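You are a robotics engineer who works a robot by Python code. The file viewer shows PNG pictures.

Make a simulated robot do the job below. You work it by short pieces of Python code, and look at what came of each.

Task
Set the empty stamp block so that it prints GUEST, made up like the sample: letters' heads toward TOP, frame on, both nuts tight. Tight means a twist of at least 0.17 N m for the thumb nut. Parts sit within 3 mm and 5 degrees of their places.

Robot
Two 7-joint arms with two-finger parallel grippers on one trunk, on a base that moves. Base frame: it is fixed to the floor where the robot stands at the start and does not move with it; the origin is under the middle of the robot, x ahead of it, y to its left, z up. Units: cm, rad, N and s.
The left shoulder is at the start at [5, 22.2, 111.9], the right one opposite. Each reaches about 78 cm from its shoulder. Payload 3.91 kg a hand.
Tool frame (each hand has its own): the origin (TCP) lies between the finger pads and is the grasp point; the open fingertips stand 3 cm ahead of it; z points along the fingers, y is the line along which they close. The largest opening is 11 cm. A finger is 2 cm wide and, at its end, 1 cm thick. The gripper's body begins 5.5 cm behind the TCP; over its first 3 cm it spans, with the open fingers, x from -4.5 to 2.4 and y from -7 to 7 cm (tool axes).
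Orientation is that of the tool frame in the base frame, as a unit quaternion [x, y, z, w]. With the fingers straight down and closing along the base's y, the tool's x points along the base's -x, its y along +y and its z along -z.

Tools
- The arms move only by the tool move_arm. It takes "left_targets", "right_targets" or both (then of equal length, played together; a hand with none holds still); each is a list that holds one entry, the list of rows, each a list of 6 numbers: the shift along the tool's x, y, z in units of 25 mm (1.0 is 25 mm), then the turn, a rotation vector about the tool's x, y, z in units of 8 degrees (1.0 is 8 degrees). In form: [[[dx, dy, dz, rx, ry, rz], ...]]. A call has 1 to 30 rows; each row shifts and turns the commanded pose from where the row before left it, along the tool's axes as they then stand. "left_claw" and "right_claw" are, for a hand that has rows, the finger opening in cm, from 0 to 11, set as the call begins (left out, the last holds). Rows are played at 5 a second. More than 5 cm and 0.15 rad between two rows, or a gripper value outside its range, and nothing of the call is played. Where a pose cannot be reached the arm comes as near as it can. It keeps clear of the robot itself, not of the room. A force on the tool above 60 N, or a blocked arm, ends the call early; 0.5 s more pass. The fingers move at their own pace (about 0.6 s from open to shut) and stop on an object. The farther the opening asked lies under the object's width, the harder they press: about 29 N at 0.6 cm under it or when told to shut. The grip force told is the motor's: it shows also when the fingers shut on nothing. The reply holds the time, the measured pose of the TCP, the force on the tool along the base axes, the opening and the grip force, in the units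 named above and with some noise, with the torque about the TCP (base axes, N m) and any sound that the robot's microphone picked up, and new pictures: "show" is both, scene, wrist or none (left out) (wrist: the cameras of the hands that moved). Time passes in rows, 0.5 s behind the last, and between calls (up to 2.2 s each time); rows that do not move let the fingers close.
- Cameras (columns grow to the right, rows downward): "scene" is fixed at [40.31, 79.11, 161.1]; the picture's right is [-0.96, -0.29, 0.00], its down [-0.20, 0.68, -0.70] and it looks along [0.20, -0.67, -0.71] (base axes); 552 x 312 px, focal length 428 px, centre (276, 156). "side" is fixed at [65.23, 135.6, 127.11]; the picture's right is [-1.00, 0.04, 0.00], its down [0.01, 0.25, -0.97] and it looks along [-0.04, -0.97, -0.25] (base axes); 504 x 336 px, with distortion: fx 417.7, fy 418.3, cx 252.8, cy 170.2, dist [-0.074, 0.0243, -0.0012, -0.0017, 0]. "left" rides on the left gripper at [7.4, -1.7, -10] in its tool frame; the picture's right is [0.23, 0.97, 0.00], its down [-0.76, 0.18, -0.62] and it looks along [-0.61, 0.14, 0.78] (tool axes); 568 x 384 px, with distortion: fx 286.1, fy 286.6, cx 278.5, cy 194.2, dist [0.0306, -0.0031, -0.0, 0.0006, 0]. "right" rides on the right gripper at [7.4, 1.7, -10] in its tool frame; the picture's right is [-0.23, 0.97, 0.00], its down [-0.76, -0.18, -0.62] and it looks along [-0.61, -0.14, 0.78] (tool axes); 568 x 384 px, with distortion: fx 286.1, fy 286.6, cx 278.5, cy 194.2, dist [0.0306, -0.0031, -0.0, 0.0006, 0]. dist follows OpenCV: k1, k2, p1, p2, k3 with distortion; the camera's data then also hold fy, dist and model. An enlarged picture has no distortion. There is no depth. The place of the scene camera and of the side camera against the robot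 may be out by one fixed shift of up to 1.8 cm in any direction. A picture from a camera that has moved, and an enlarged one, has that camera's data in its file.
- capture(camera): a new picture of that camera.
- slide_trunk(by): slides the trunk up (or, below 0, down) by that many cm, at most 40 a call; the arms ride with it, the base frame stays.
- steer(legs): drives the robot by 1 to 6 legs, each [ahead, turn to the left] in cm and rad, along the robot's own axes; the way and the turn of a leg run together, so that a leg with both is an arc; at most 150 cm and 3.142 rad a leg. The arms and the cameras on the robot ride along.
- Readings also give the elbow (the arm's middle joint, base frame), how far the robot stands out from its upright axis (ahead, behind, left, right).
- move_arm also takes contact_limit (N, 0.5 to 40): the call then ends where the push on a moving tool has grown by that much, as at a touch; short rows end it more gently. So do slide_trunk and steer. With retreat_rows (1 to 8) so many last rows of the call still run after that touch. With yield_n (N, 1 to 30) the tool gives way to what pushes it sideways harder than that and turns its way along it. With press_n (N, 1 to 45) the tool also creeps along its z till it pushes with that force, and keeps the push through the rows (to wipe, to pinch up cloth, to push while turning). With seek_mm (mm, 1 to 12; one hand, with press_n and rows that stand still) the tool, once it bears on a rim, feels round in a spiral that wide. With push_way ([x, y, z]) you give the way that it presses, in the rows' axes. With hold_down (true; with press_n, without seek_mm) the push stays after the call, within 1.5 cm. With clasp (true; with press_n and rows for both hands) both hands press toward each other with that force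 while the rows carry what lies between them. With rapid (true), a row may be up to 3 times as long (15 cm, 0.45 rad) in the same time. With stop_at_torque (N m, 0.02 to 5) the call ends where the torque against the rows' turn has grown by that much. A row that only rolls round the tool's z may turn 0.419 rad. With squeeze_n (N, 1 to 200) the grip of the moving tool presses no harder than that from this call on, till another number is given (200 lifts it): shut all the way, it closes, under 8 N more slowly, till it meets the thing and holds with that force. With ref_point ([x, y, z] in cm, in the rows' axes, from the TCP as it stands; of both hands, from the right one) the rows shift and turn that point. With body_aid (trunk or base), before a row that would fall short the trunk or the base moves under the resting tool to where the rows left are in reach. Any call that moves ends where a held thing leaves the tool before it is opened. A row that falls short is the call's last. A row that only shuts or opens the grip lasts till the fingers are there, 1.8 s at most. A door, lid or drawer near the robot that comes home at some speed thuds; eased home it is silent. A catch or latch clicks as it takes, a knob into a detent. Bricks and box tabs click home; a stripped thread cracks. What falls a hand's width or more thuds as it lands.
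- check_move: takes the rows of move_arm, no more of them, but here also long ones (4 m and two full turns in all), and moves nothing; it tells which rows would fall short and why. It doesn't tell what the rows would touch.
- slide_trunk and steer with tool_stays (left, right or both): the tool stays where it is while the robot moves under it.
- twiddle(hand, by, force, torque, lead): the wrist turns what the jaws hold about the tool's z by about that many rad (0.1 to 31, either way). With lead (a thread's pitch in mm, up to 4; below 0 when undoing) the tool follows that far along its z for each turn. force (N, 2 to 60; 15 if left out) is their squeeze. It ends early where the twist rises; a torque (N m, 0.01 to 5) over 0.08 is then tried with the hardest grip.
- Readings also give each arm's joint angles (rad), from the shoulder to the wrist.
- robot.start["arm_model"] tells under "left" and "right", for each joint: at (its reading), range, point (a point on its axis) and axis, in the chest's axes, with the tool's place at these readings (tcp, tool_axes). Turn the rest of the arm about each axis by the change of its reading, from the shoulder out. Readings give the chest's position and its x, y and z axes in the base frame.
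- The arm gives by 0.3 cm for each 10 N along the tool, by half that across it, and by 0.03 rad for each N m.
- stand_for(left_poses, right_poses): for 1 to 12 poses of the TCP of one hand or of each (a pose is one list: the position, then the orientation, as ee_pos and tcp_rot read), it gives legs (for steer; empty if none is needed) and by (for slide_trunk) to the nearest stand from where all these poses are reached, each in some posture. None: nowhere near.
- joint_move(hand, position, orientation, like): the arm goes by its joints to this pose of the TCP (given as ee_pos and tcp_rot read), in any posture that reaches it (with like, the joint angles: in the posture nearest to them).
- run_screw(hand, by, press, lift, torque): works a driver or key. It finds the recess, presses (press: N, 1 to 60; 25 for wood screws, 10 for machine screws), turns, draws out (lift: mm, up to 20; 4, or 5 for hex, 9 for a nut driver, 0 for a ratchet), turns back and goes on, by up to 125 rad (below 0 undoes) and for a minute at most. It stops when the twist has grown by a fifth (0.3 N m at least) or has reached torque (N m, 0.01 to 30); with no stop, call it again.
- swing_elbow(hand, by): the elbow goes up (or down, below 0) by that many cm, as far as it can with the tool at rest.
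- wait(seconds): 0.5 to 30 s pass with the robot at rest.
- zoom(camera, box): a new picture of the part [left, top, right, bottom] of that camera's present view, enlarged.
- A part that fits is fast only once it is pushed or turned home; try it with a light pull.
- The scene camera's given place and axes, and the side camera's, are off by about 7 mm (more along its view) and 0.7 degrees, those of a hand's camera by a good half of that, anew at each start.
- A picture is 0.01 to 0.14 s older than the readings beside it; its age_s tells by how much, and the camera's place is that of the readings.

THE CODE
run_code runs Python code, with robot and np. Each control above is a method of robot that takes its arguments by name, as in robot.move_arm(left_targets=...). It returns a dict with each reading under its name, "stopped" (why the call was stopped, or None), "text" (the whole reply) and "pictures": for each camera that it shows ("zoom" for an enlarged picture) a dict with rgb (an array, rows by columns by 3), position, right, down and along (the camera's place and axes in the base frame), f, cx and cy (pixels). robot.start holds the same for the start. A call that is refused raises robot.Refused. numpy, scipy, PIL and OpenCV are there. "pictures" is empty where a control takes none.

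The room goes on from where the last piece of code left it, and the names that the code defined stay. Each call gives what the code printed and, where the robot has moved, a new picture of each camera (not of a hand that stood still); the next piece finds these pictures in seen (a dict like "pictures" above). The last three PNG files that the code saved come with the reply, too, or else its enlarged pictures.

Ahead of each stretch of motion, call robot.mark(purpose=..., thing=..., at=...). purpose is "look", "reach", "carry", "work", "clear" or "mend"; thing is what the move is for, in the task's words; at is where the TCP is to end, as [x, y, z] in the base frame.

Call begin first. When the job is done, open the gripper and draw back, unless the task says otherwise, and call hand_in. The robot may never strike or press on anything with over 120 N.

Request:
begin()

```text
The code runs in /workdir/runs/start0.
t: 0.0
left_ee_pos: [41.75, 26.09, 118.67]
left_tcp_rot: [0.0, 1.0, 0.0, 0.0]
left_ft_force: [0.1, -0.1, -0.4]
left_moment: [0.0, 0.0, 0.01]
left_width: 11.01
left_gripper_force: 0.0
left_joint angles: [-0.436, 2.473, 0.75, 1.527, 2.363, -1.676, 0.536]
left_elbow: [16.48, 39.46, 133.2]
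right_ee_pos: [27.32, -5.55, 122.45]
right_tcp_rot: [0.0, 1.0, 0.0, 0.0]
right_ft_force: [0.7, -0.5, 0.1]
right_moment: [0.01, 0.0, 0.0]
right_width: 10.99
right_gripper_force: 0.0
right_joint angles: [2.142, 0.361, -1.141, 1.749, -0.86, 2.009, -1.466]
right_elbow: [28.36, -31.12, 128.13]
trunk travel left (down, up): [-36.1, 12.1]
robot x, y, heading: [-0.16, -0.07, 0.002]
stands out: [46.4, 29.3, 47.0, 37.5]
chest position: [-0.06, 0.05, 111.98]
chest axes: [[1.0, 0.0, 0.0], [0.0, 1.0, 0.0], [0.0, 0.0, 1.0]]
at 0 s; pictures: scene, right, left, side
```

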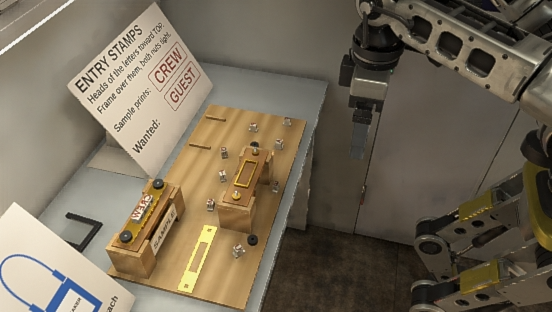

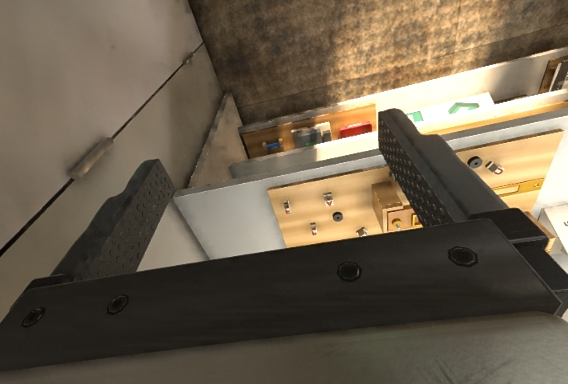

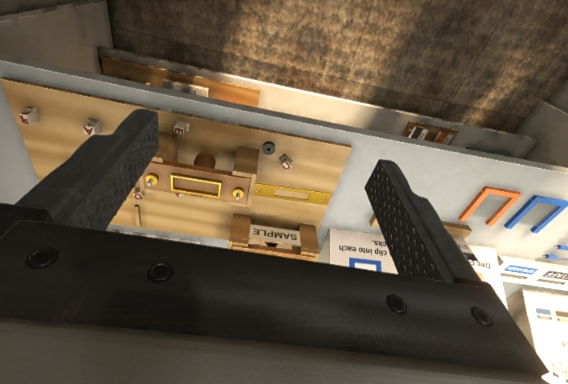

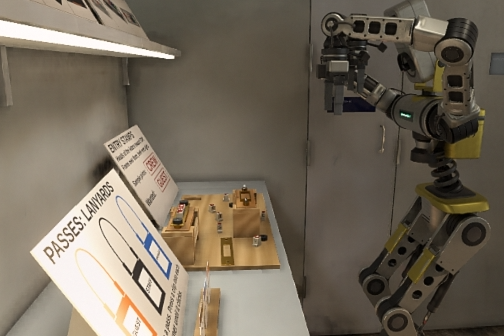

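```python
import json
print(robot.start.keys())
for k,v in robot.start['pictures'].items():
    print(k,{a:b for a,b in v.items() if a!='rgb'})
print(robot.start['arm_model'])
z1=robot.zoom(camera='scene',box=[170,90,330,210])
z2=robot.zoom(camera='scene',box=[90,160,210,280])
z3=robot.zoom(camera='scene',box=[165,175,295,305])
print(z1['text'], z1['pictures']['zoom']['rgb'].shape)
```

```text
dict_keys(['stopped', 'text', 't', 'left_ee_pos', 'left_tcp_rot', 'left_ft_force', 'left_moment', 'left_width', 'left_gripper_force', 'left_joint angles', 'left_elbow', 'right_ee_pos', 'right_tcp_rot', 'right_ft_force', 'right_moment', 'right_width', 'right_gripper_force', 'right_joint angles', 'right_elbow', 'trunk travel left (down, up)', 'robot x, y, heading', 'stands out', 'chest position', 'chest axes', 'pictures', 'arm_model'])
scene {'position': array([ 40.31,  79.11, 161.1 ]), 'right': array([-0.9585, -0.2851,  0.    ]), 'down': array([-0.2027,  0.6815, -0.7032]), 'along': array([ 0.2005, -0.674 , -0.711 ]), 'f': 427.8, 'cx': 276.0, 'cy': 156.0, 'age_s': 0.085}
right {'position': array([ 20.09,  -3.89, 132.5 ]), 'right': array([2.265e-01, 9.740e-01, 5.000e-04]), 'down': array([ 0.7613, -0.1775,  0.6236]), 'along': array([ 0.6074, -0.1409, -0.7818]), 'f': 286.1, 'cx': 278.5, 'cy': 194.2, 'fy': 286.6, 'dist': array([ 0.0306, -0.0031, -0.    ,  0.0006,  0.    ]), 'model': 'radial', 'age_s': 0.032}
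left {'position': array([ 34.4 ,  24.55, 128.47]), 'right': array([-2.262e-01,  9.740e-01, -9.000e-04]), 'down': array([0.7613, 0.1773, 0.6236]), 'along': array([ 0.6076,  0.1405, -0.7818]), 'f': 286.1, 'cx': 278.5, 'cy': 194.2, 'fy': 286.6, 'dist': array([ 0.0306, -0.0031, -0.    ,  0.0006,  0.    ]), 'model': 'radial', 'age_s': 0.048}
side {'position': array([ 65.23, 135.6 , 127.11]), 'right': array([-0.9993,  0.0373,  0.    ]), 'down': array([ 0.0092,  0.2452, -0.9694]), 'along': array([-0.0362, -0.9688, -0.2453]), 'f': 417.7, 'cx': 252.8, 'cy': 170.2, 'fy': 418.3, 'dist': array([-0.074 ,  0.0243, -0.0012, -0.0017,  0.    ]), 'model': 'radial', 'age_s': 0.061}
{'left': {'at': [-0.43616, 2.47331, 0.75049, 1.52716, 2.3623, -1.67587, 0.53599], 'range': [[-1.15192, 2.96706], [-0.40143, 2.56563], [-2.56563, 2.56563], [0.03491, 2.51327], [-2.86234, 2.86234], [-2.00713, 2.00713], [-3.00197, 3.00197]], 'point': [[5.0, 15.78, 0.0], [5.0, 22.22, 0.0], [7.96, 27.76, 6.35], [16.55, 39.59, 21.32], [25.02, 36.2, 23.7], [41.76, 26.25, 25.76], [41.77, 26.25, 20.26]], 'axis': [[0.0, -1.0, 0.0], [0.9064, 0.0, -0.4224], [-0.3316, -0.6196, -0.7115], [0.4268, 0.574, -0.6988], [-0.855, 0.5078, -0.1051], [-0.5106, -0.8598, 0.0], [-0.0001, 0.0, 1.0]], 'slides': [False, False, False, False, False, False, False], 'tcp': [41.77, 26.25, 6.76], 'tool_axes': [[-1.0, 0.0, -0.0001], [0.0, 1.0, 0.0], [0.0001, 0.0, -1.0]]}, 'right': {'at': [2.14134, 0.36059, -1.14162, 1.74934, -0.86062, 2.00975, -1.46573], 'range': [[-1.15192, 2.96706], [-0.40143, 2.56563], [-2.56563, 2.56563], [0.03491, 2.51327], [-2.86234, 2.86234], [-2.00713, 2.00713], [-3.00197, 3.00197]], 'point': [[5.0, -15.78, 0.0], [5.0, -22.22, 0.0], [12.03, -25.37, 4.51], [28.53, -31.02, 16.09], [29.21, -23.12, 21.19], [27.34, -5.49, 29.52],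 [27.35, -5.49, 24.02]], 'axis': [[0.0, -1.0, 0.0], [0.54, 0.0, -0.8416], [0.7875, -0.3527, 0.5053], [-0.6146, -0.3894, 0.686], [-0.0954, 0.9, 0.4254], [-0.9944, -0.1053, -0.0003], [0.0002, 0.0005, -1.0]], 'slides': [False, False, False, False, False, False, False], 'tcp': [27.35, -5.48, 10.52], 'tool_axes': [[-1.0, -0.0004, -0.0002], [-0.0004, 1.0, 0.0005], [0.0002, 0.0005, -1.0]]}}
2.60 times; it has an f, cx and cy of its own (312, 552, 3)
at 0 s; pictures: 002_zoom.png, 003_zoom.png, 004_zoom.png
```

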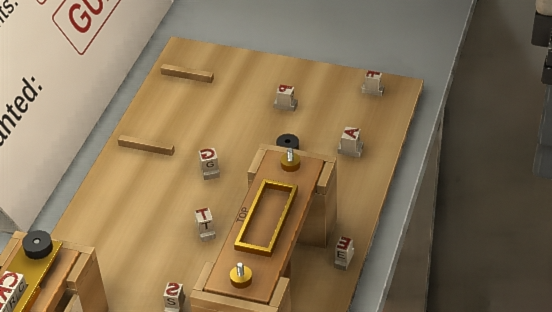

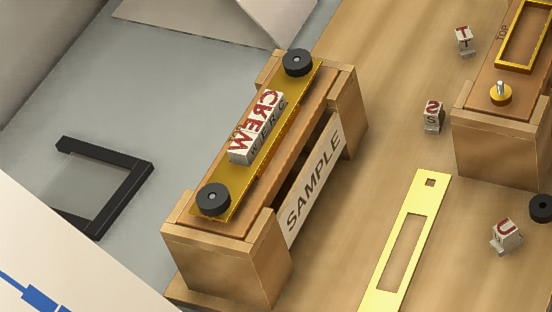

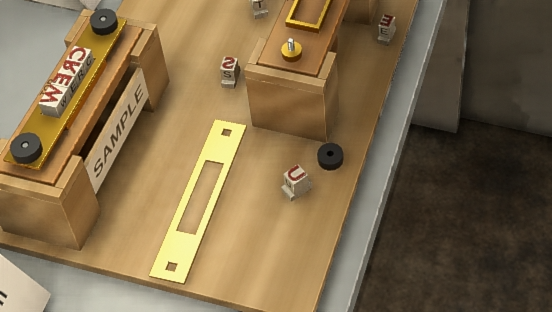

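```python
from PIL import Image
import cv2
def Z(cam,box):
    return robot.zoom(camera=cam,box=list(box))['pictures']['zoom']
def zc(cam,u,v,w=60):
    asp={'scene':312/552,'side':336/504,'left':384/568,'right':384/568}[cam]
    return Z(cam,[u-w/2,v-w*asp/2,u+w/2,v+w*asp/2])
def save(name,ims,cols=2,scale=1):
    ims=[i['rgb'] if isinstance(i,dict) else i for i in ims]
    h=max(i.shape[0] for i in ims);w=max(i.shape[1] for i in ims)
    rows=(len(ims)+cols-1)//cols
    out=np.zeros((rows*h,cols*w,3),np.uint8)
    for k,i in enumerate(ims):
        out[(k//cols)*h:(k//cols)*h+i.shape[0],(k%cols)*w:(k%cols)*w+i.shape[1]]=i
    if scale!=1: out=cv2.resize(out,None,fx=scale,fy=scale,interpolation=cv2.INTER_CUBIC)
    Image.fromarray(out).save(name)
A=[zc('scene',270,135,80),zc('scene',235,165,80),zc('scene',240,195,80),zc('scene',235,245,80)]
save('a.png',A,scale=1.5)
B=[zc('scene',145,205,80),zc('scene',140,225,80)]
save('b.png',B,cols=1,scale=2)
C=[zc('side',215,225,130),zc('side',240,205,70),zc('side',185,225,70),zc('side',240,245,70)]
save('c.png',C,scale=1.5)
```

```text
at 0 s; pictures: a.png, b.png, c.png
```

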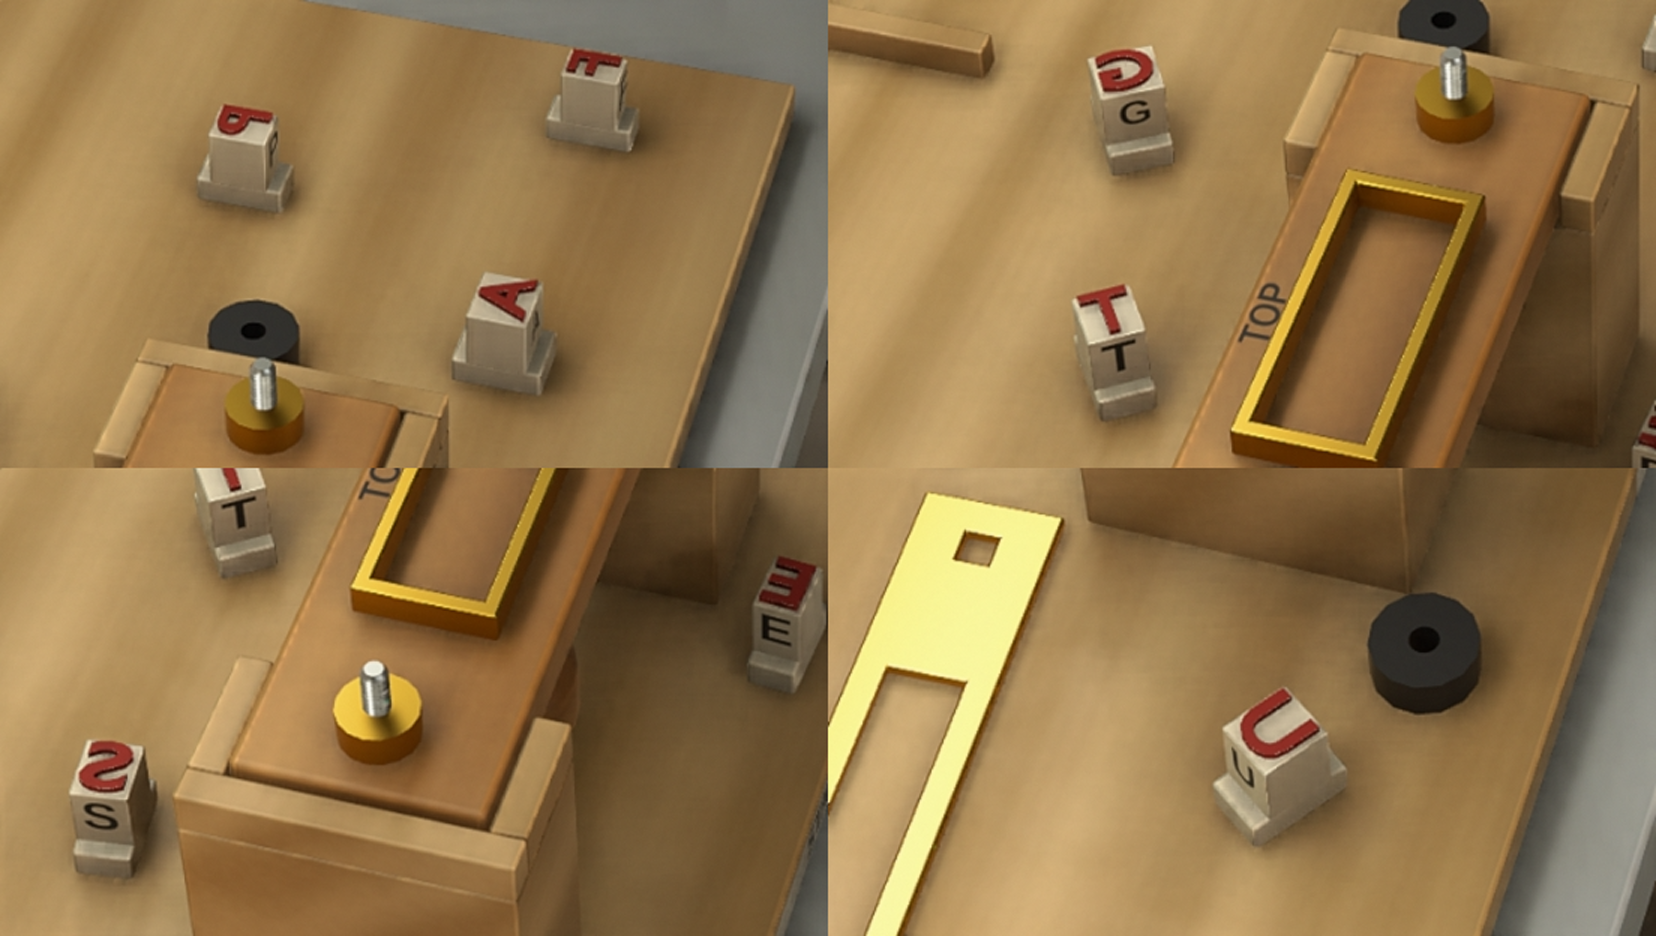

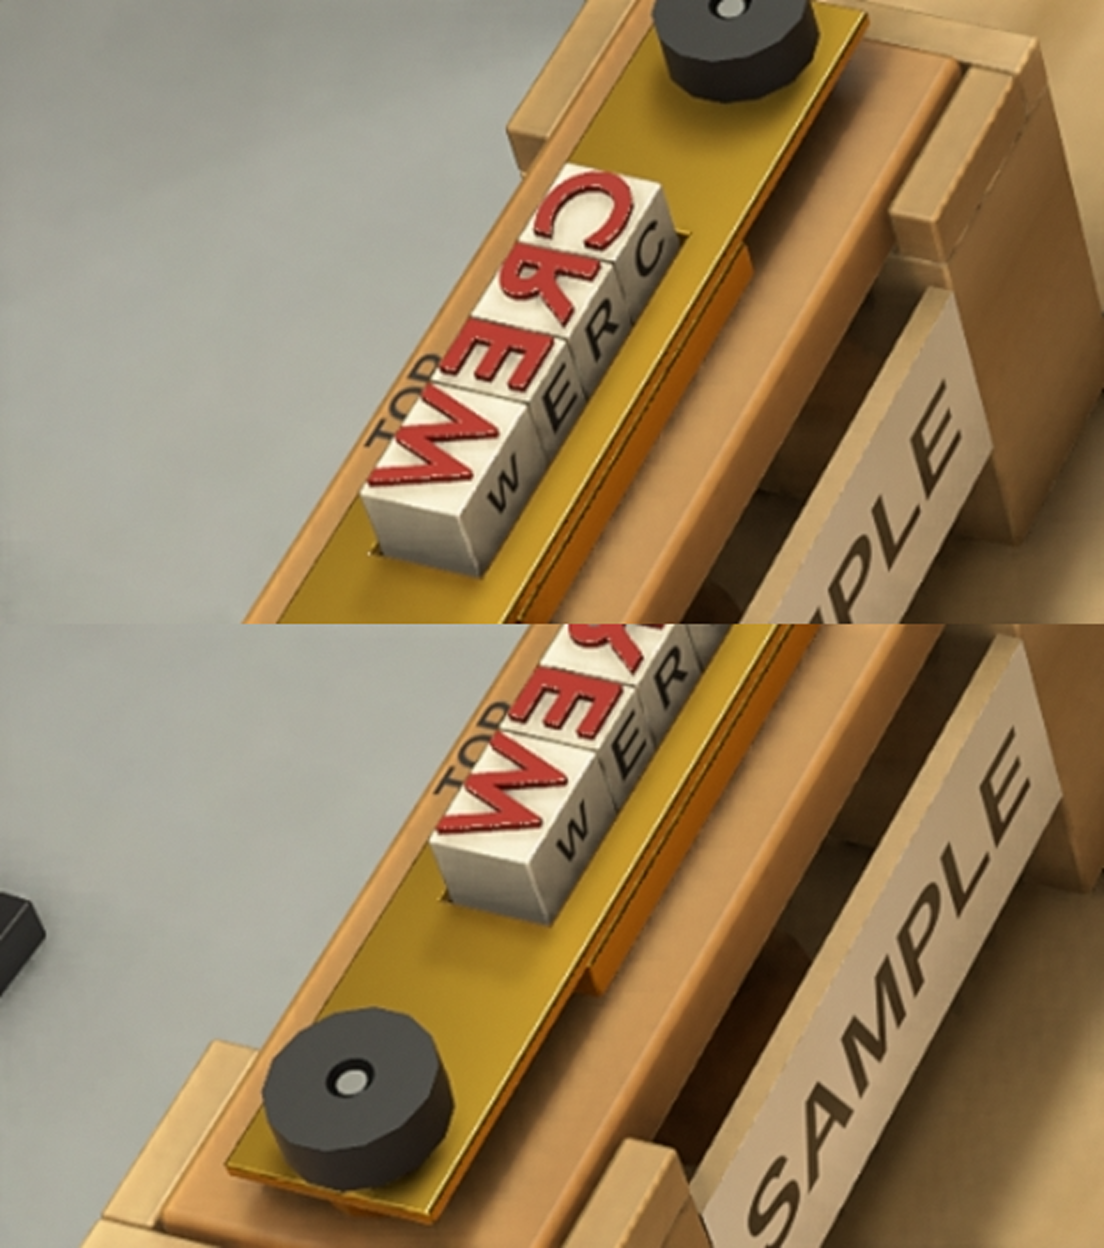

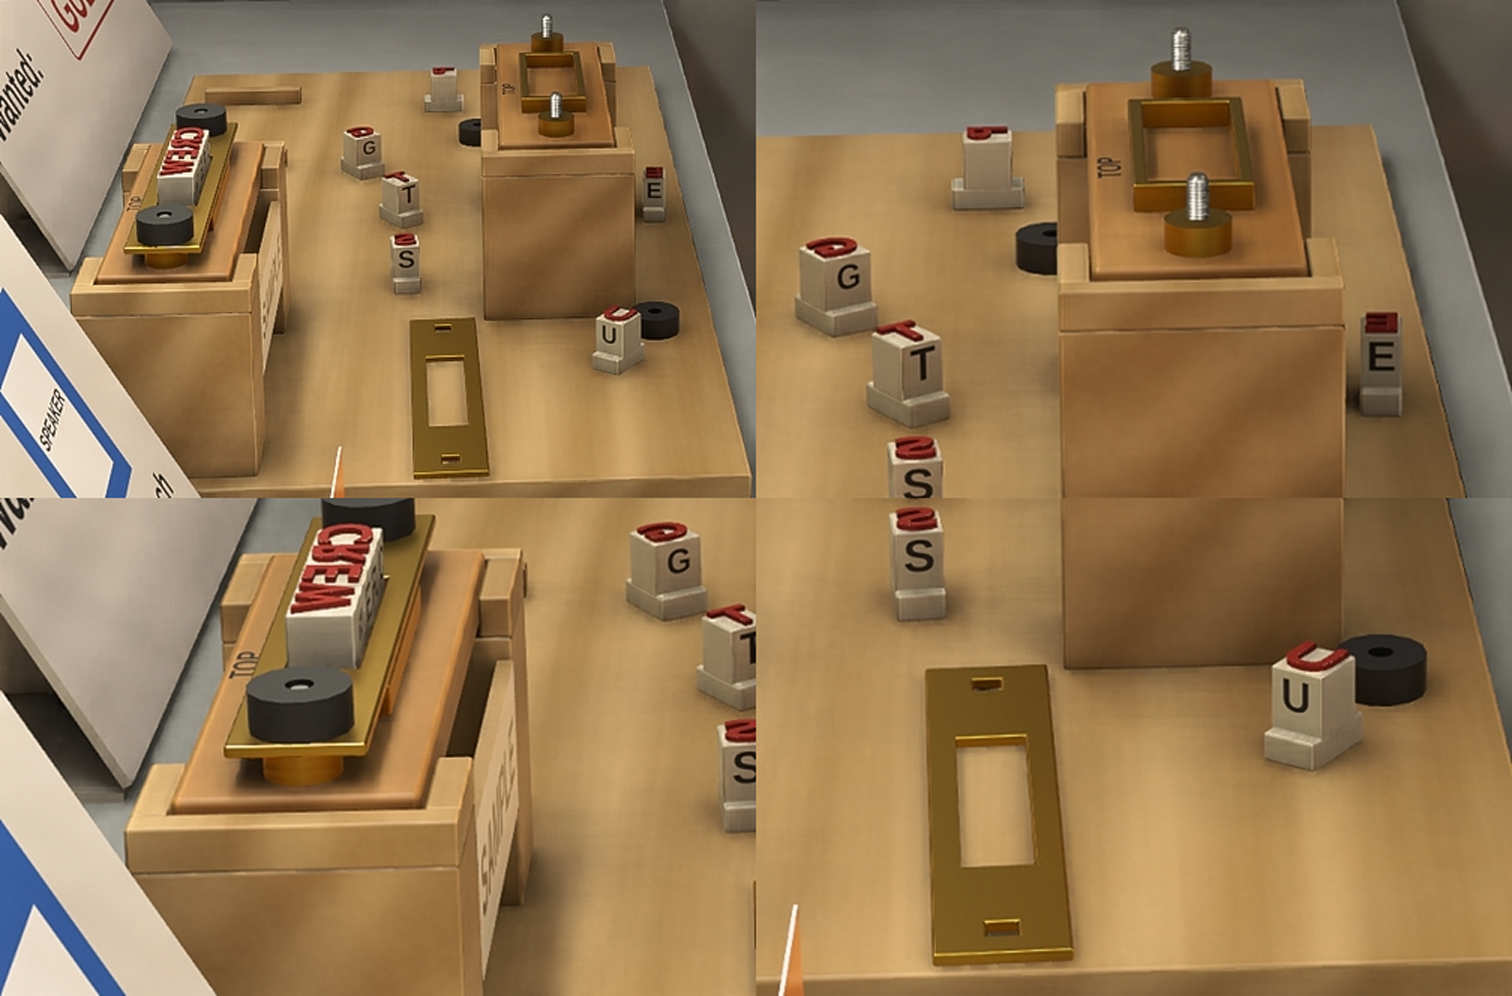

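```python
L0=[zc('left',195,185,130),zc('left',290,180,110),zc('left',60,120,100),zc('left',160,150,100)]
save('a.png',L0,scale=1.4)
R0=[zc('right',320,215,100),zc('right',390,215,80),zc('right',500,175,100),zc('scene',140,75,170)]
save('b.png',R0,scale=1.4)
print({a:b for a,b in L0[0].items() if a!='rgb'})
```

```text
{'position': array([ 34.4 ,  24.55, 128.47]), 'right': array([-2.262e-01,  9.740e-01, -9.000e-04]), 'down': array([0.7613, 0.1773, 0.6236]), 'along': array([ 0.6076,  0.1405, -0.7818]), 'f': 1251.3, 'cx': 646.7, 'cy': 231.6, 'age_s': 0.048}
at 0 s; pictures: a.png, b.png
```

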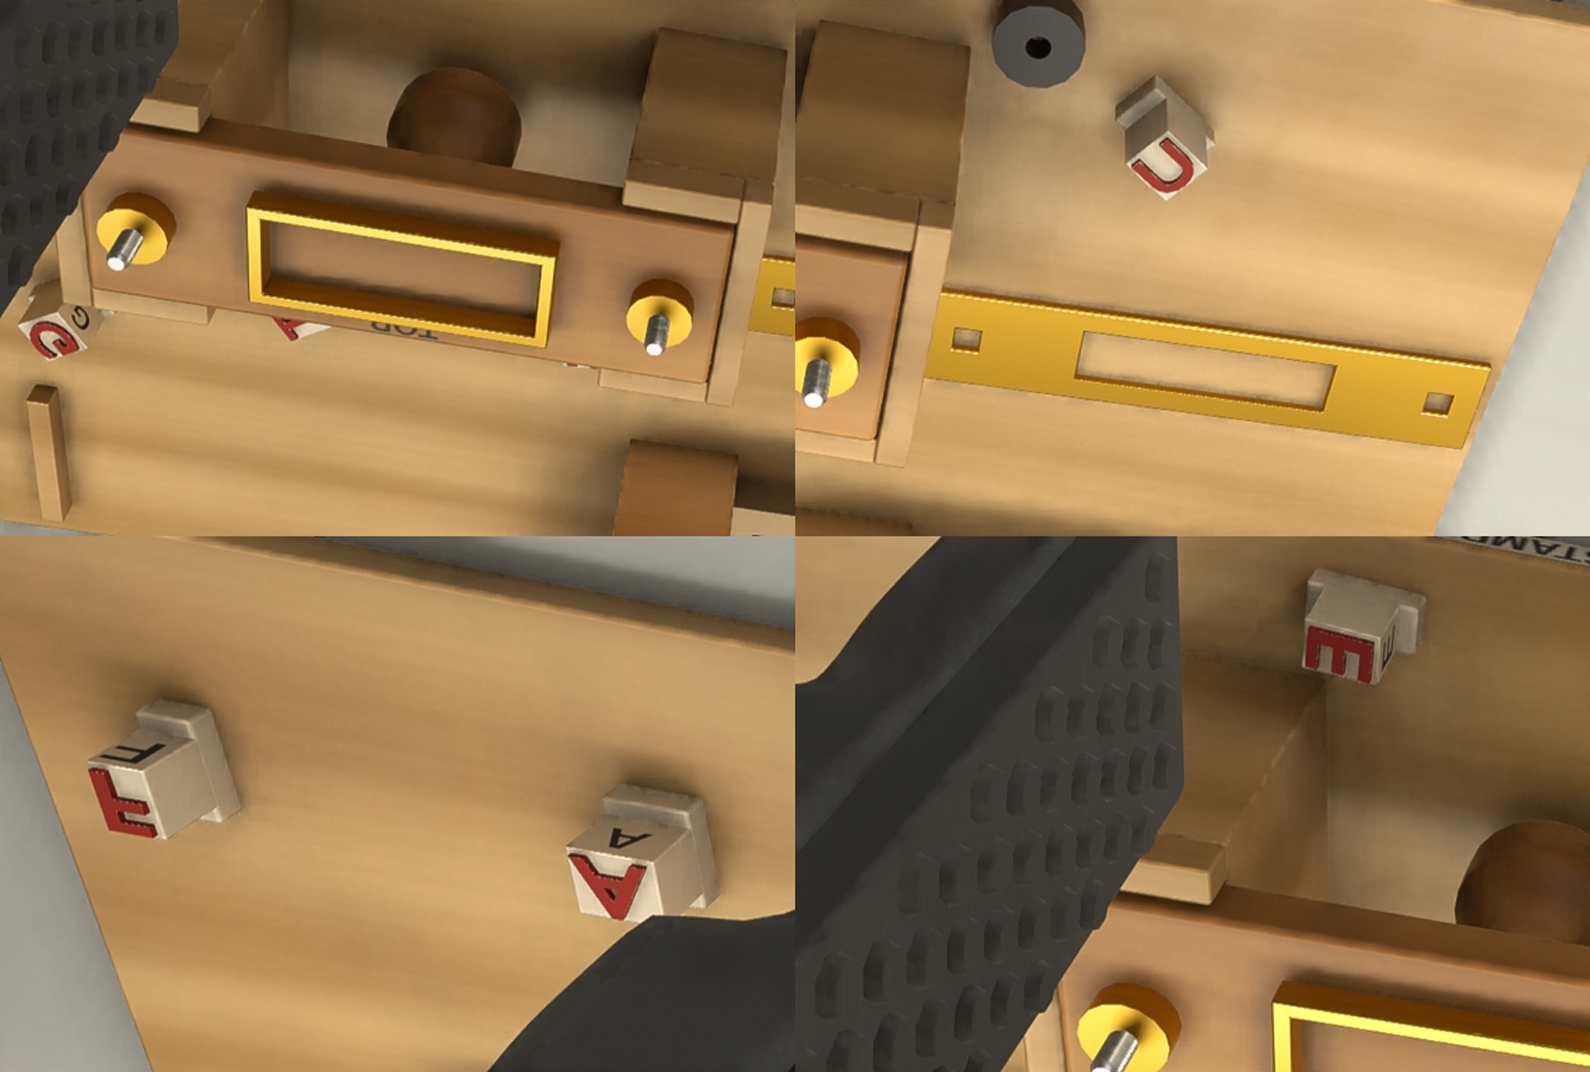

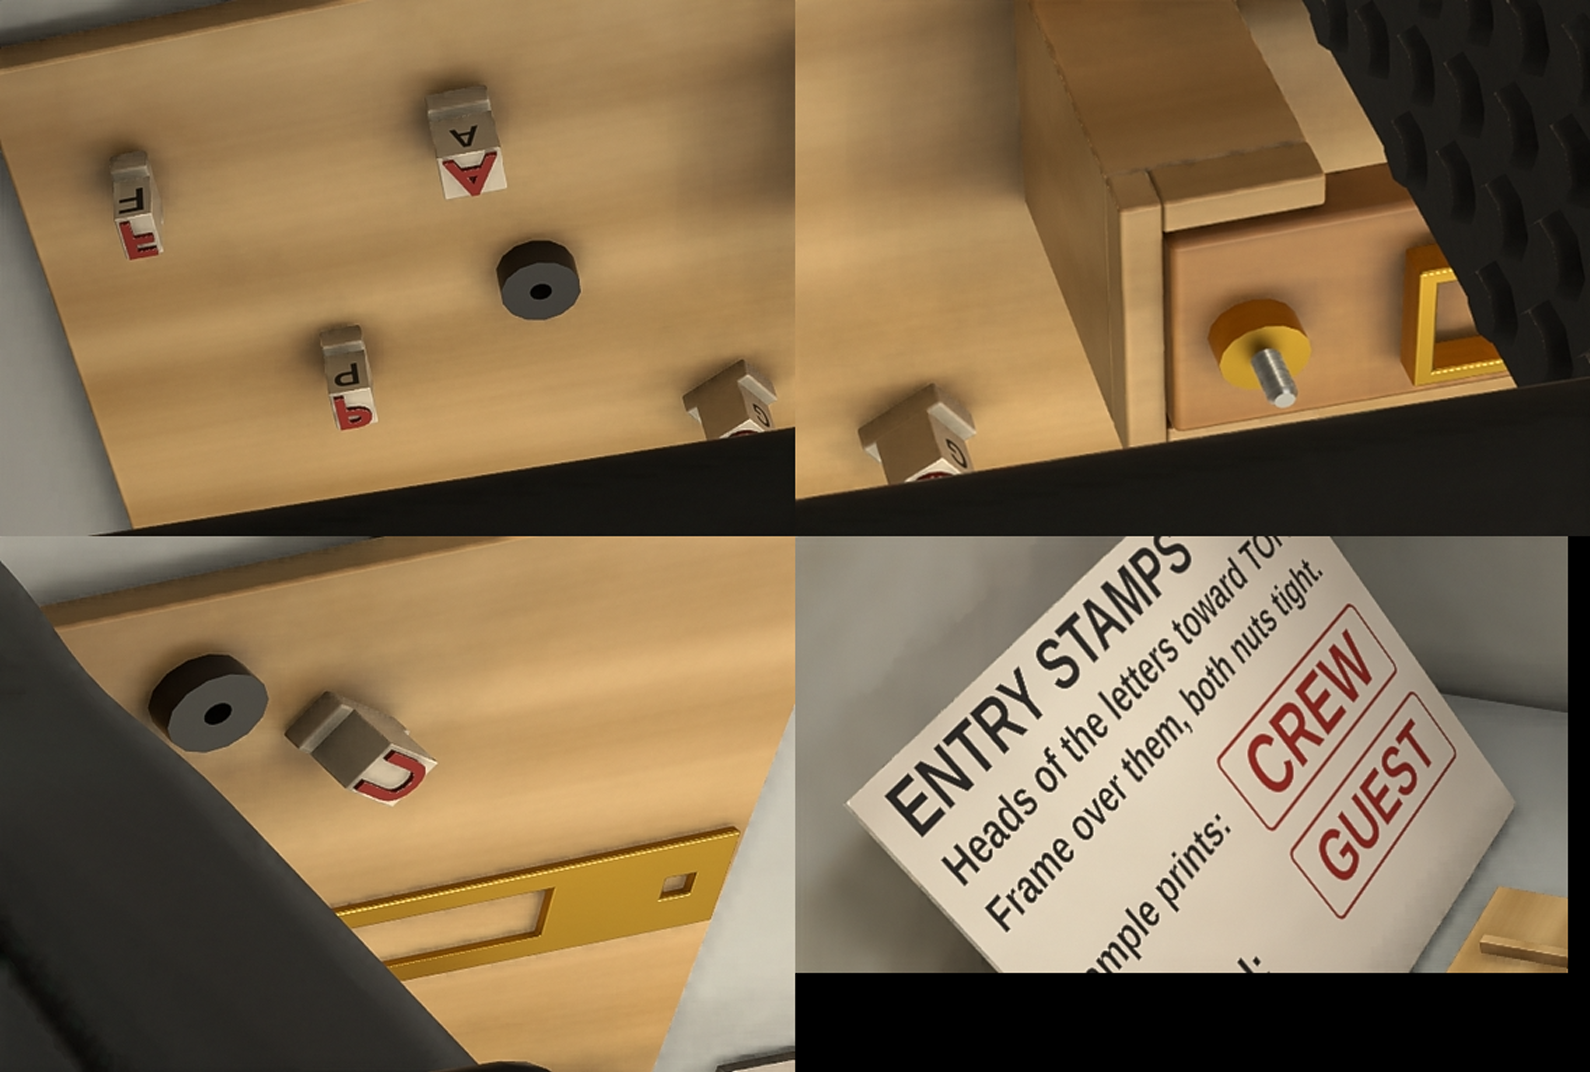

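```python
from scipy.spatial.transform import Rotation as Rot
from scipy.optimize import least_squares
np.set_printoptions(precision=3,suppress=True,linewidth=160)
def ray(p,u,v):
    if 'dist' in p and p['dist'] is not None:
        K=np.array([[p['f'],0,p['cx']],[0,p.get('fy',p['f']),p['cy']],[0,0,1]])
        x,y=cv2.undistortPoints(np.array([[[u,v]]],float),K,np.array(p['dist']))[0,0]
    else: x,y=(u-p['cx'])/p['f'],(v-p['cy'])/p['f']
    d=p['right']*x+p['down']*y+p['along']
    return np.array(p['position']),d/np.linalg.norm(d)
def tri(rs):
    M=np.zeros((3,3));b=np.zeros(3)
    for o,d in rs:
        P=np.eye(3)-np.outer(d,d);M+=P;b+=P@o
    X=np.linalg.solve(M,b)
    return X,[round(float(np.linalg.norm(np.cross(X-o,d))),2) for o,d in rs]
def onz(r,z):
    o,d=r;return o+d*(z-o[2])/d[2]
def T(ims,x,y,scale,cols=2):
    h=max(i['rgb'].shape[0] for i in ims);w=max(i['rgb'].shape[1] for i in ims)
    x/=scale;y/=scale
    k=int(y//h)*cols+int(x//w)
    return ims[k],x%w,y%h
print([i['rgb'].shape for i in A+C+L0+R0])
a=lambda x,y:ray(*T(A,x,y,1.5));c=lambda x,y:ray(*T(C,x,y,1.5));l=lambda x,y:ray(*T(L0,x,y,1.4));r=lambda x,y:ray(*T(R0,x,y,1.4))
print('stud far',tri([a(1453,52),c(1181,30),l(116,263),r(1284,400)]),tri([l(116,263),r(1284,400)]))
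print('stud near',tri([a(373,668),c(1197,175),l(655,349)]))
print('nut2',tri([a(1424,639),c(1381,652),l(1038,46),r(217,713)]),tri([l(1038,46),r(217,713)]))
print('nut1',tri([a(253,330),r(541,291)]))
print('pocket',tri([a(1349,170),c(1129,98),l(249,301)]),tri([a(1484,195),c(1241,97),l(247,206)]),tri([a(1377,459),c(1254,181),l(556,256)]),tri([a(1231,430),c(1134,184),l(546,346)]))
```

```text
[(312, 552, 3), (312, 552, 3), (312, 552, 3), (312, 552, 3), (332, 504, 3), (332, 504, 3), (332, 504, 3), (332, 504, 3), (383, 568, 3), (383, 568, 3), (383, 568, 3), (383, 568, 3), (383, 568, 3), (383, 568, 3), (383, 568, 3), (312, 552, 3)]
stud far (array([64.873, 10.864, 91.554]), [0.94, 1.79, 0.71, 0.99]) (array([66.081, 10.424, 91.329]), [0.08, 0.08])
stud near (array([64.304, 25.337, 91.701]), [0.81, 1.36, 1.01])
nut2 (array([60.042, 28.965, 81.666]), [0.78, 1.71, 0.7, 0.95]) (array([61.081, 28.739, 81.343]), [0.1, 0.1])
nut1 (array([70.399, -0.389, 80.582]), [0.54, 0.54])
pocket (array([66.018, 14.505, 90.578]), [0.91, 1.4, 1.07]) (array([62.878, 14.417, 90.539]), [0.9, 1.43, 1.05]) (array([62.722, 22.349, 90.52 ]), [0.82, 1.35, 1.01]) (array([65.911, 22.421, 90.511]), [0.87, 1.34, 1.01])
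at 0 s; pictures: none, as the robot has not moved
```

```python
H=[zc('side',345,70,150),zc('scene',370,100,200),zc('side',370,270,200),zc('scene',400,240,260)]
save('a.png',H,scale=1.5)
print(robot.capture(camera='left')['text'])
```

```text
Traceback (most recent call last):
  File "code5", line 2, in <module>
    H=[zc('side',345,70,150),zc('scene',370,100,200),zc('side',370,270,200),zc('scene',400,240,260)]
                                                     ~~^^^^^^^^^^^^^^^^^^^^
  File "code2", line 8, in zc
    return Z(cam,[u-w/2,v-w*asp/2,u+w/2,v+w*asp/2])
  File "code2", line 5, in Z
    return robot.zoom(camera=cam,box=list(box))['pictures']['zoom']
           ~~~~~~~~~~^^^^^^^^^^^^^^^^^^^^^^^^^^
Refused: 336.66666666666663 is not a number from 0 to 336
at 0 s; pictures: 023_zoom.png, 024_zoom.png
```

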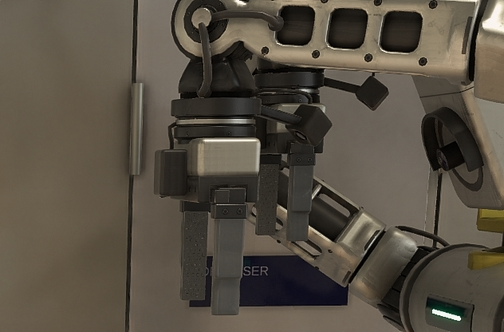

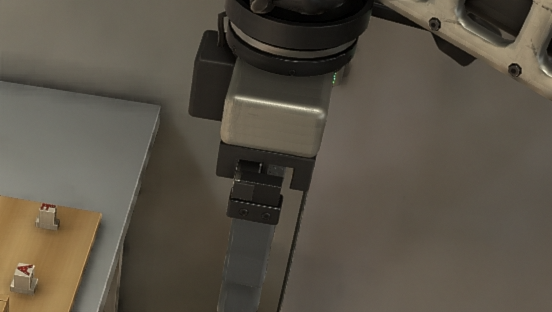

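```python
SZ={'scene':(552,312),'side':(504,336),'left':(568,384),'right':(568,384)}
def zc(cam,u,v,w=60):
    W,Hh=SZ[cam];h=w*Hh/W
    u=min(max(u,w/2),W-w/2);v=min(max(v,h/2),Hh-h/2)
    return Z(cam,[max(0,u-w/2),max(0,v-h/2),min(W,u+w/2),min(Hh,v+h/2)])
H=[zc('side',340,80,110),zc('scene',362,135,110),zc('side',370,270,200),zc('scene',400,240,260)]
save('a.png',H,scale=1.5)
H2=[zc('left',130,140,110),zc('left',390,190,110)]
save('b.png',H2,scale=1.4)
```

```text
at 0 s; pictures: a.png, b.png
```

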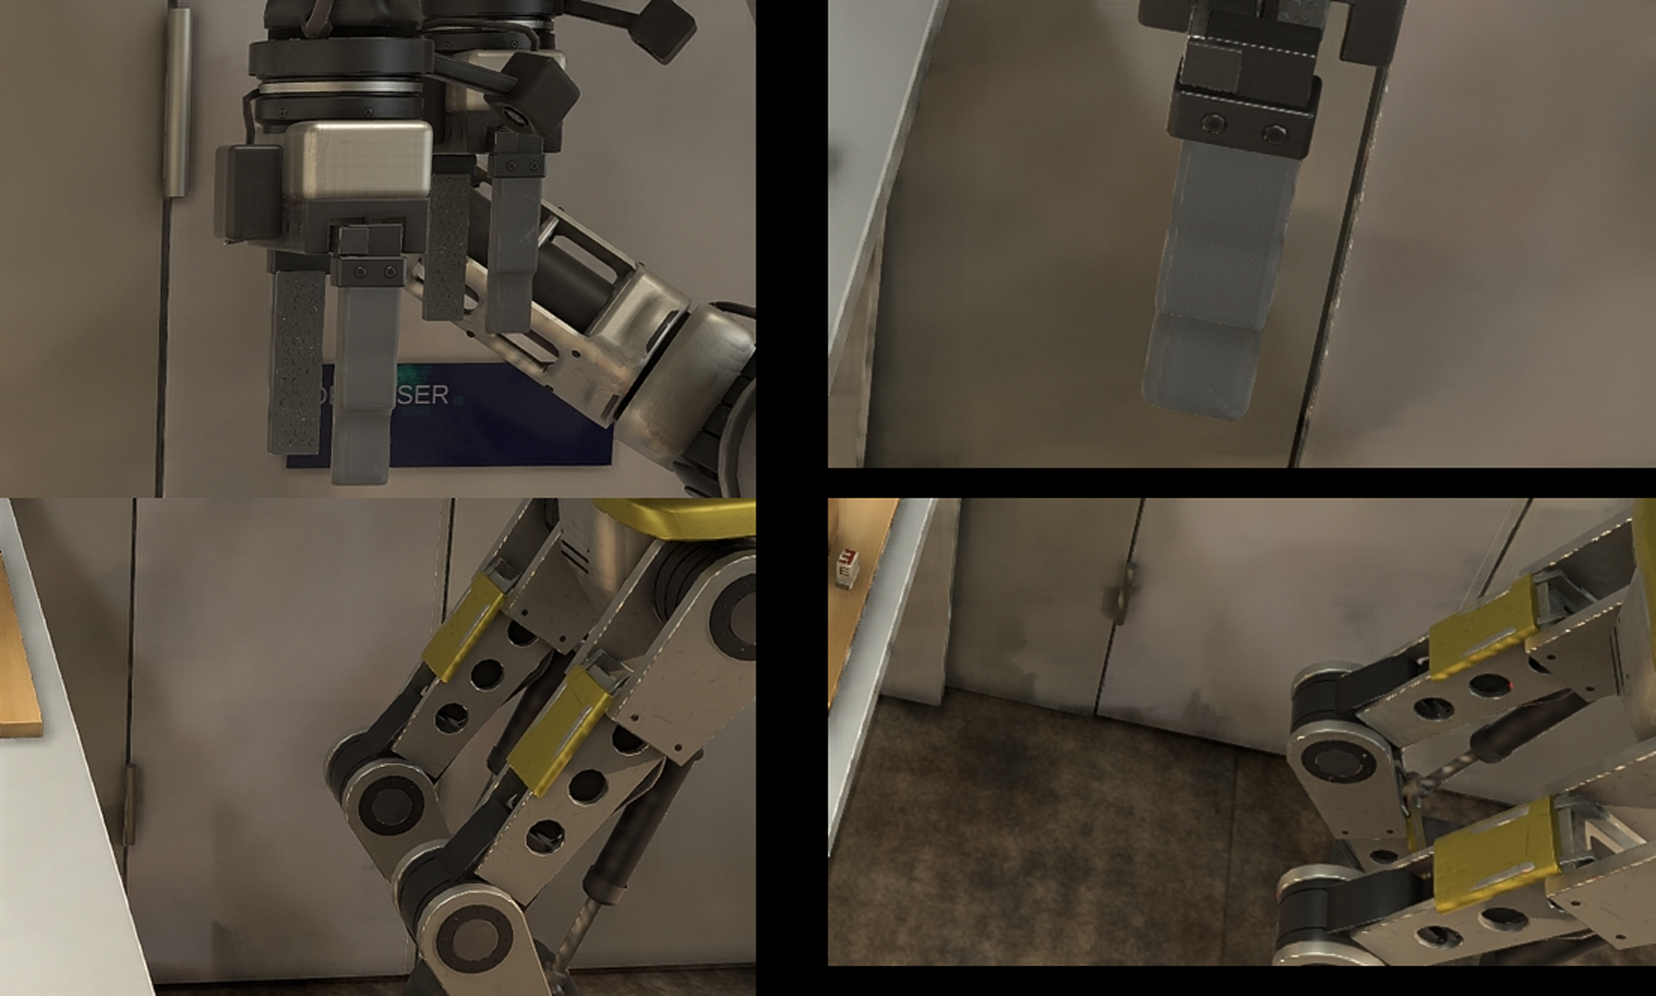

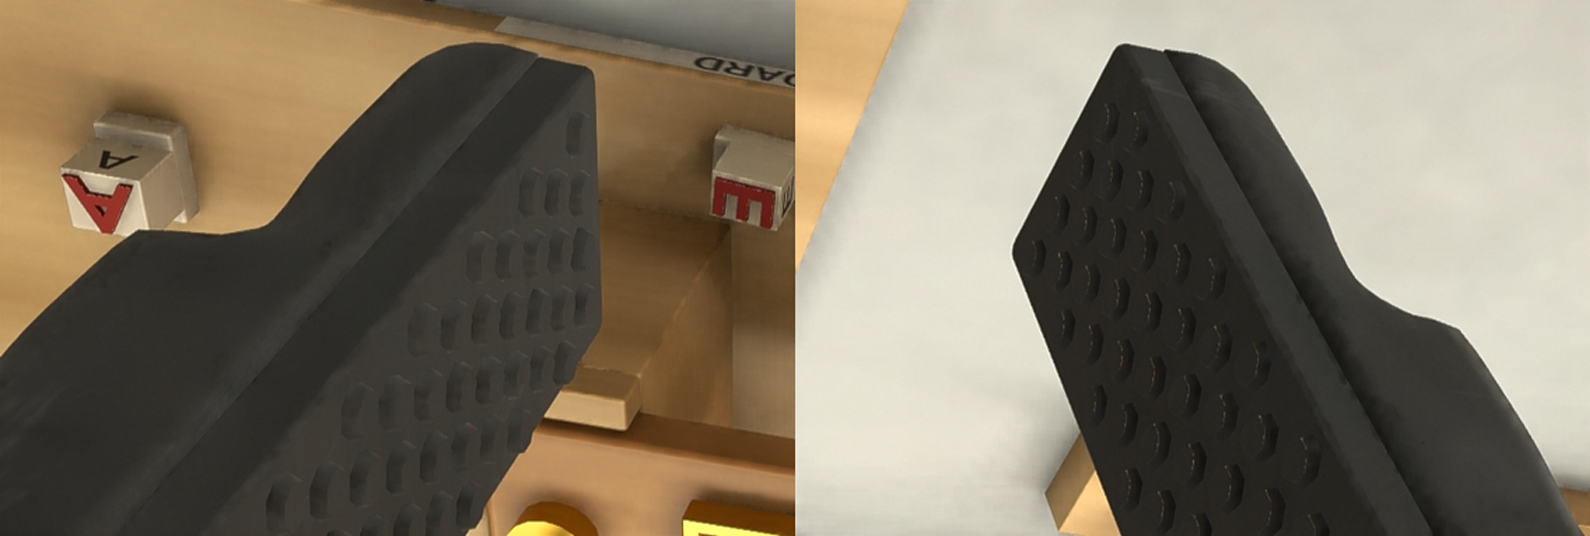

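```python
def camR(p): return np.array([p['right'],p['down'],p['along']]).T
def orth(M):
    U,_,V=np.linalg.svd(M);return U@V
def proj(p,X,corr=np.zeros(6)):
    Rc=orth(camR(p));o=p['position']+Rc@corr[:3];Rc=Rc@Rot.from_rotvec(corr[3:]).as_matrix()
    q=(np.atleast_2d(X)-o)@Rc
    return np.c_[q[:,0]/q[:,2]*p['f']+p['cx'],q[:,1]/q[:,2]*p.get('fy',p['f'])+p['cy']]
def cray(p,u,v,corr):
    Rc=orth(camR(p));o=p['position']+Rc@corr[:3];Rc=Rc@Rot.from_rotvec(corr[3:]).as_matrix()
    d=Rc@np.array([(u-p['cx'])/p['f'],(v-p['cy'])/p.get('fy',p['f']),1]);return o,d/np.linalg.norm(d)
S0=robot.start
Rt=Rot.from_quat(S0['left_tcp_rot']).as_matrix();pt=np.array(S0['left_ee_pos'])
print('cam in tool',Rt.T@(H2[0]['position']-pt),Rt.T@camR(H2[0]))
fing=[((1,-5.5,3),(594,66)),((-1,-5.5,3),(601,328)),((1,5.5,3),(1119,43)),((-1,5.5,3),(1011,252))]
for X,uv in fing:
    p,u,v=T(H2,*uv,1.4)
    print(X,(u,v),proj(p,pt+Rt@np.array(X)),Rt.T@(onz(ray(p,u,v),pt[2]-3)-pt))
obs0={
'scene':(A,1.5,dict(nut1=(253,330),sf=(1453,52),sn=(373,668),nut2=(1424,639),p1=(1349,170),p2=(1484,195),p3=(1377,459),p4=(1231,430),
  f1=(928,493),f2=(1062,518),hf=(977,549),w1=(887,666),w2=(967,681),U1=(1285,688),U2=(1327,729),U3=(1268,771),U4=(1224,728),
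  G1=(1089,52),G2=(1154,46),G3=(1167,90),G4=(1101,97),T1=(1073,291),T2=(1131,285),T3=(1143,332),T4=(1085,339),
  S1=(86,738),S2=(145,742),S3=(131,794),S4=(71,790),E1=(775,555),E2=(824,564),E3=(802,612),E4=(753,603),bc=(793,86),A1=(485,273),A2=(543,281),A3=(528,322),A4=(468,314))),
'side':(C,1.5,dict(sf=(1181,30),sn=(1197,175),nut2=(1381,652),p1=(1129,98),p2=(1241,97),p3=(1254,181),p4=(1134,184),f1=(925,668),f2=(1046,665),f3=(1072,949),f4=(933,953),
  w1=(955,736),w2=(1027,735),w3=(1038,865),w4=(961,867),hf=(986,684),hn=(1002,927),bc=(1371,125),S4=(892,533),S3=(943,533),T4=(902,346),T3=(941,339),G4=(829,261),G3=(871,254),U3=(1315,676),U4=(1271,668),U2=(1355,657),E4=(1361,337),E3=(1402,337))),
'left':(L0,1.4,dict(sf=(116,263),sn=(655,349),nut2=(1038,46),p1=(249,301),p2=(247,206),p3=(556,256),p4=(546,346),f3=(1491,367),f4=(1463,448),w2=(1084,332),w3=(1337,366),w4=(1323,411),w1=(1074,377),hf=(966,339),hn=(1437,404),
  U2=(1166,133),U3=(1208,166),U4=(1167,200),U1=(1126,166),E2=(1307,626),E3=(1379,635),E4=(1374,685),E1=(1302,674),A2=(566,851),A3=(646,862),A1=(581,912))),
'right':(R0,1.4,dict(sf=(1284,400),nut2=(217,713),nut1=(541,291),f3=(739,832),hn=(678,886),w3=(554,889),w4=(540,937),A2=(438,152),A3=(500,146),A4=(507,189),A1=(445,197)))}
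cams=list(obs0);names=sorted({n for c_ in obs0.values() for n in c_[2] if sum(n in d[2] for d in obs0.values())>1})
X0=np.array([tri([ray(*T(o[0],*o[2][n],o[1])) for o in obs0.values() if n in o[2]])[0] for n in names])
def res(x):
    cs=x[:24].reshape(4,6);X=x[24:].reshape(-1,3);out=[]
    for i,cn in enumerate(cams):
        ims,sc,d=obs0[cn]
        for n,uv in d.items():
            if n in names:
                p,u,v=T(ims,*uv,sc);out+=list((proj(p,X[names.index(n)],cs[i])[0]-(u,v))/1.0)
        s=(1.3,.012) if i<2 else (.3,.006)
        out+=list(cs[i,:3]/s[0])+list(cs[i,3:]/s[1])
    for Xf,uv in fing:
        p,u,v=T(H2,*uv,1.4);out+=list((proj(p,pt+Rt@np.array(Xf),cs[2])[0]-(u,v))/10)
    return np.array(out)
sol=least_squares(res,np.r_[np.zeros(24),X0.ravel()])
CS=dict(zip(cams,sol.x[:24].reshape(4,6)));P0=dict(zip(names,sol.x[24:].reshape(-1,3)))
print(np.sqrt(np.mean(sol.fun**2)),np.abs(sol.fun).max());print(CS)
for n in names:print(n,P0[n])
```

```text
cam in tool [ 7.35 -1.54 -9.8 ] [[ 0.226 -0.761 -0.608]
 [ 0.974  0.177  0.141]
 [ 0.001 -0.624  0.782]]
(1, -5.5, 3) (424.28571428571433, 47.142857142857146) [[456.668  40.922]] [ 0.874 -5.783  3.   ]
(-1, -5.5, 3) (429.28571428571433, 234.2857142857143) [[459.727 232.239]] [-1.091 -5.79   3.   ]
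(1, 5.5, 3) (231.28571428571433, 30.714285714285715) [[253.217  23.848]] [0.876 5.321 3.   ]
(-1, 5.5, 3) (154.14285714285722, 180.0) [[170.736 178.18 ]] [-1.063  5.334  3.   ]
0.686418555418031 3.3073353960353415
{'scene': array([-0.377,  0.402,  0.114,  0.011,  0.006,  0.007]), 'side': array([-0.739,  0.146, -1.114,  0.006, -0.011,  0.006]), 'left': array([0.219, 0.014, 0.051, 0.004, 0.001, 0.003]), 'right': array([ 0.234, -0.204,  0.214,  0.001,  0.006, -0.004])}
A1 [63.919 -2.4   83.145]
A2 [62.368 -2.411 83.184]
A3 [62.254 -0.717 83.331]
A4 [63.889 -0.651 83.284]
E1 [60.206 12.459 83.329]
E2 [58.957 12.597 83.514]
E3 [59.081 13.957 83.125]
E4 [60.289 13.904 83.099]
G3 [74.99   5.647 83.084]
G4 [76.33   6.55  83.252]
S3 [72.102 23.154 83.043]
S4 [73.421 23.499 83.178]
T3 [72.521 13.731 83.19 ]
T4 [73.679 14.426 83.282]
U1 [62.554 31.782 83.181]
U2 [61.346 32.53  83.196]
U3 [62.225 33.796 83.167]
U4 [63.419 33.049 83.132]
bc [ 58.505 -14.845  80.693]
f1 [72.38  27.906 81.099]
f2 [69.261 27.72  81.07 ]
f3 [68.302 44.087 81.037]
f4 [71.442 44.283 81.099]
hf [70.76  28.958 81.048]
hn [69.928 42.993 81.083]
nut1 [69.518  0.015 81.842]
nut2 [60.472 28.955 81.749]
p1 [66.891 13.907 90.434]
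p2 [63.706 13.844 90.417]
p3 [63.505 21.923 90.448]
p4 [66.742 21.972 90.417]
sf [65.387 10.853 91.643]
sn [65.099 24.943 91.64 ]
w1 [71.433 32.303 81.075]
w2 [69.652 32.213 81.084]
w3 [69.221 39.671 81.061]
w4 [71.001 39.764 81.064]
at 0 s; pictures: none, as the robot has not moved
```

```python
P=S0['pictures']
def fr(cam,u,v,pics=None):
    p=(pics or P)[cam]
    o,d=ray(p,u,v);q=camR(p).T@d
    return cray(p,q[0]/q[2]*p['f']+p['cx'],q[1]/q[2]*p.get('fy',p['f'])+p['cy'],CS[cam])
print('table corner',tri([fr('scene',327.5,81.5),fr('right',174,196),fr('side',265,180)]))
print('table edge',onz(fr('scene',258,311),79.8),onz(fr('side',309,335),79.8))
print('wall-floor',onz(fr('scene',355,232),0),onz(fr('scene',410,244),0),onz(fr('scene',307,228),0))
hs=lambda x,y:cray(*T(H,x,y,1.5),CS['side']);hc=lambda x,y:cray(*T(H,x,y,1.5),CS['scene'])
print('knee',tri([hs(474,938),hc(1330,965)]),tri([hs(390,805),hc(1339,761)]),tri([hs(342,805),hc(1288,755)]))
a=lambda x,y:cray(*T(A,x,y,1.5),CS['scene']);c=lambda x,y:cray(*T(C,x,y,1.5),CS['side']);l=lambda x,y:cray(*T(L0,x,y,1.4),CS['left']);r=lambda x,y:cray(*T(R0,x,y,1.4),CS['right'])
print('stand top corner -x+y',tri([a(515,868),c(1342,289),l(773,207)]))
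print('stand top corner +x+y',tri([a(175,797),c(1059,293),l(733,405)]))
print('stand bottom corner -x+y',tri([a(1407,591),c(1341,664),l(786,50)]))
print('block top corner',tri([a(484,817),c(1306,272),l(731,232)]))
b=lambda x,y:cray(*T(B,x,y,2,cols=1),CS['scene'])
print('sample nut',tri([b(350,1077),c(299,685)]),onz(b(730,3),91.7))
print('sample W top',tri([b(461,516),c(352,622)]),tri([b(361,497),c(287,623)]))
print('sample stand',onz(c(460,828),89.8),onz(c(523,549),89.8),onz(b(1036,38),89.8))
def quat(psi,tilt=0):
    return (Rot.from_euler('z',psi-90,degrees=True)*Rot.from_quat([0,1,0,0])*Rot.from_euler('y',tilt,degrees=True)).as_quat()
poses=[[76.3,5.7,85,124],[62.6,32.6,85,56],[60,13.2,85,87],[73.3,22.7,85,100],[73.9,13.6,85,121],[65.3,18,94,181],[70.35,36,83.85,183.4],[69.5,0,84,150],[60.5,29,84.2,205],[65.4,10.85,94,120],[65.1,25,94,180],[76.3,5.7,99,124]]
print(robot.stand_for(left_poses=[list(map(float,p[:3]))+[float(v) for v in quat(p[3])] for p in poses])['text'])
```

```text
table corner (array([ 56.293, -36.829,  79.874]), [0.33, 0.35, 0.12])
table edge [54.68  43.461 79.8  ] [54.247 70.967 79.8  ]
wall-floor [ 37.669 -39.591   0.   ] [ 13.332 -39.912   0.   ] [ 59.065 -35.747   0.   ]
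knee (array([13.799, 13.652, 42.191]), [0.42, 0.42]) (array([14.429, -7.954, 43.653]), [0.08, 0.08]) (array([19.746, -6.861, 44.341]), [0.32, 0.32])
stand top corner -x+y (array([61.385, 27.359, 89.285]), [0.05, 0.04, 0.04])
stand top corner +x+y (array([68.689, 27.493, 89.296]), [0.01, 0.03, 0.02])
stand bottom corner -x+y (array([61.452, 27.283, 80.756]), [0.05, 0.03, 0.02])
block top corner (array([62.328, 26.395, 89.446]), [0.03, 0.06, 0.04])
sample nut (array([81.851, 41.334, 91.786]), [0.01, 0.01]) [82.188 27.204 91.7  ]
sample W top (array([81.183, 37.397, 91.886]), [0.02, 0.02]) (array([82.7  , 37.526, 91.94 ]), [0.03, 0.03])
sample stand [77.837 45.198 89.8  ] [78.313 26.118 89.8  ] [78.279 25.098 89.8  ]
legs: [[30.0, 0.0]]
by: 0.0
at 0 s; pictures: scene, side
```

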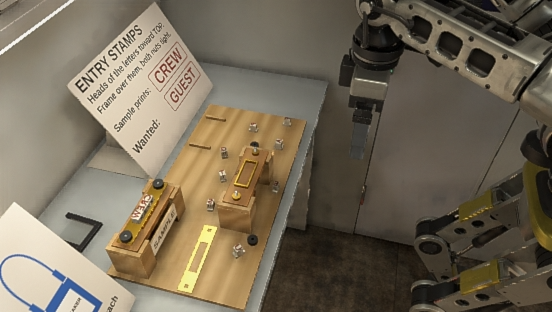

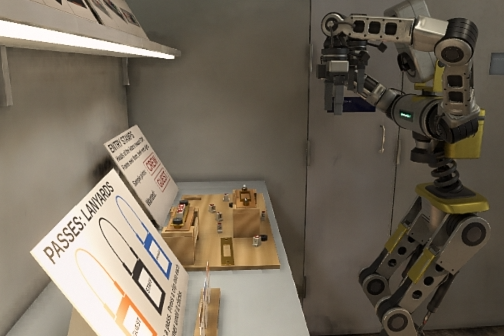

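```python
W=[zc('side',330,70,120),zc('scene',362,195,60),zc('right',95,158,90),zc('side',305,290,90),zc('right',190,60,60),zc('side',385,135,80)]
save('a.png',W,scale=1.3)
```

```text
at 0 s; pictures: a.png
```

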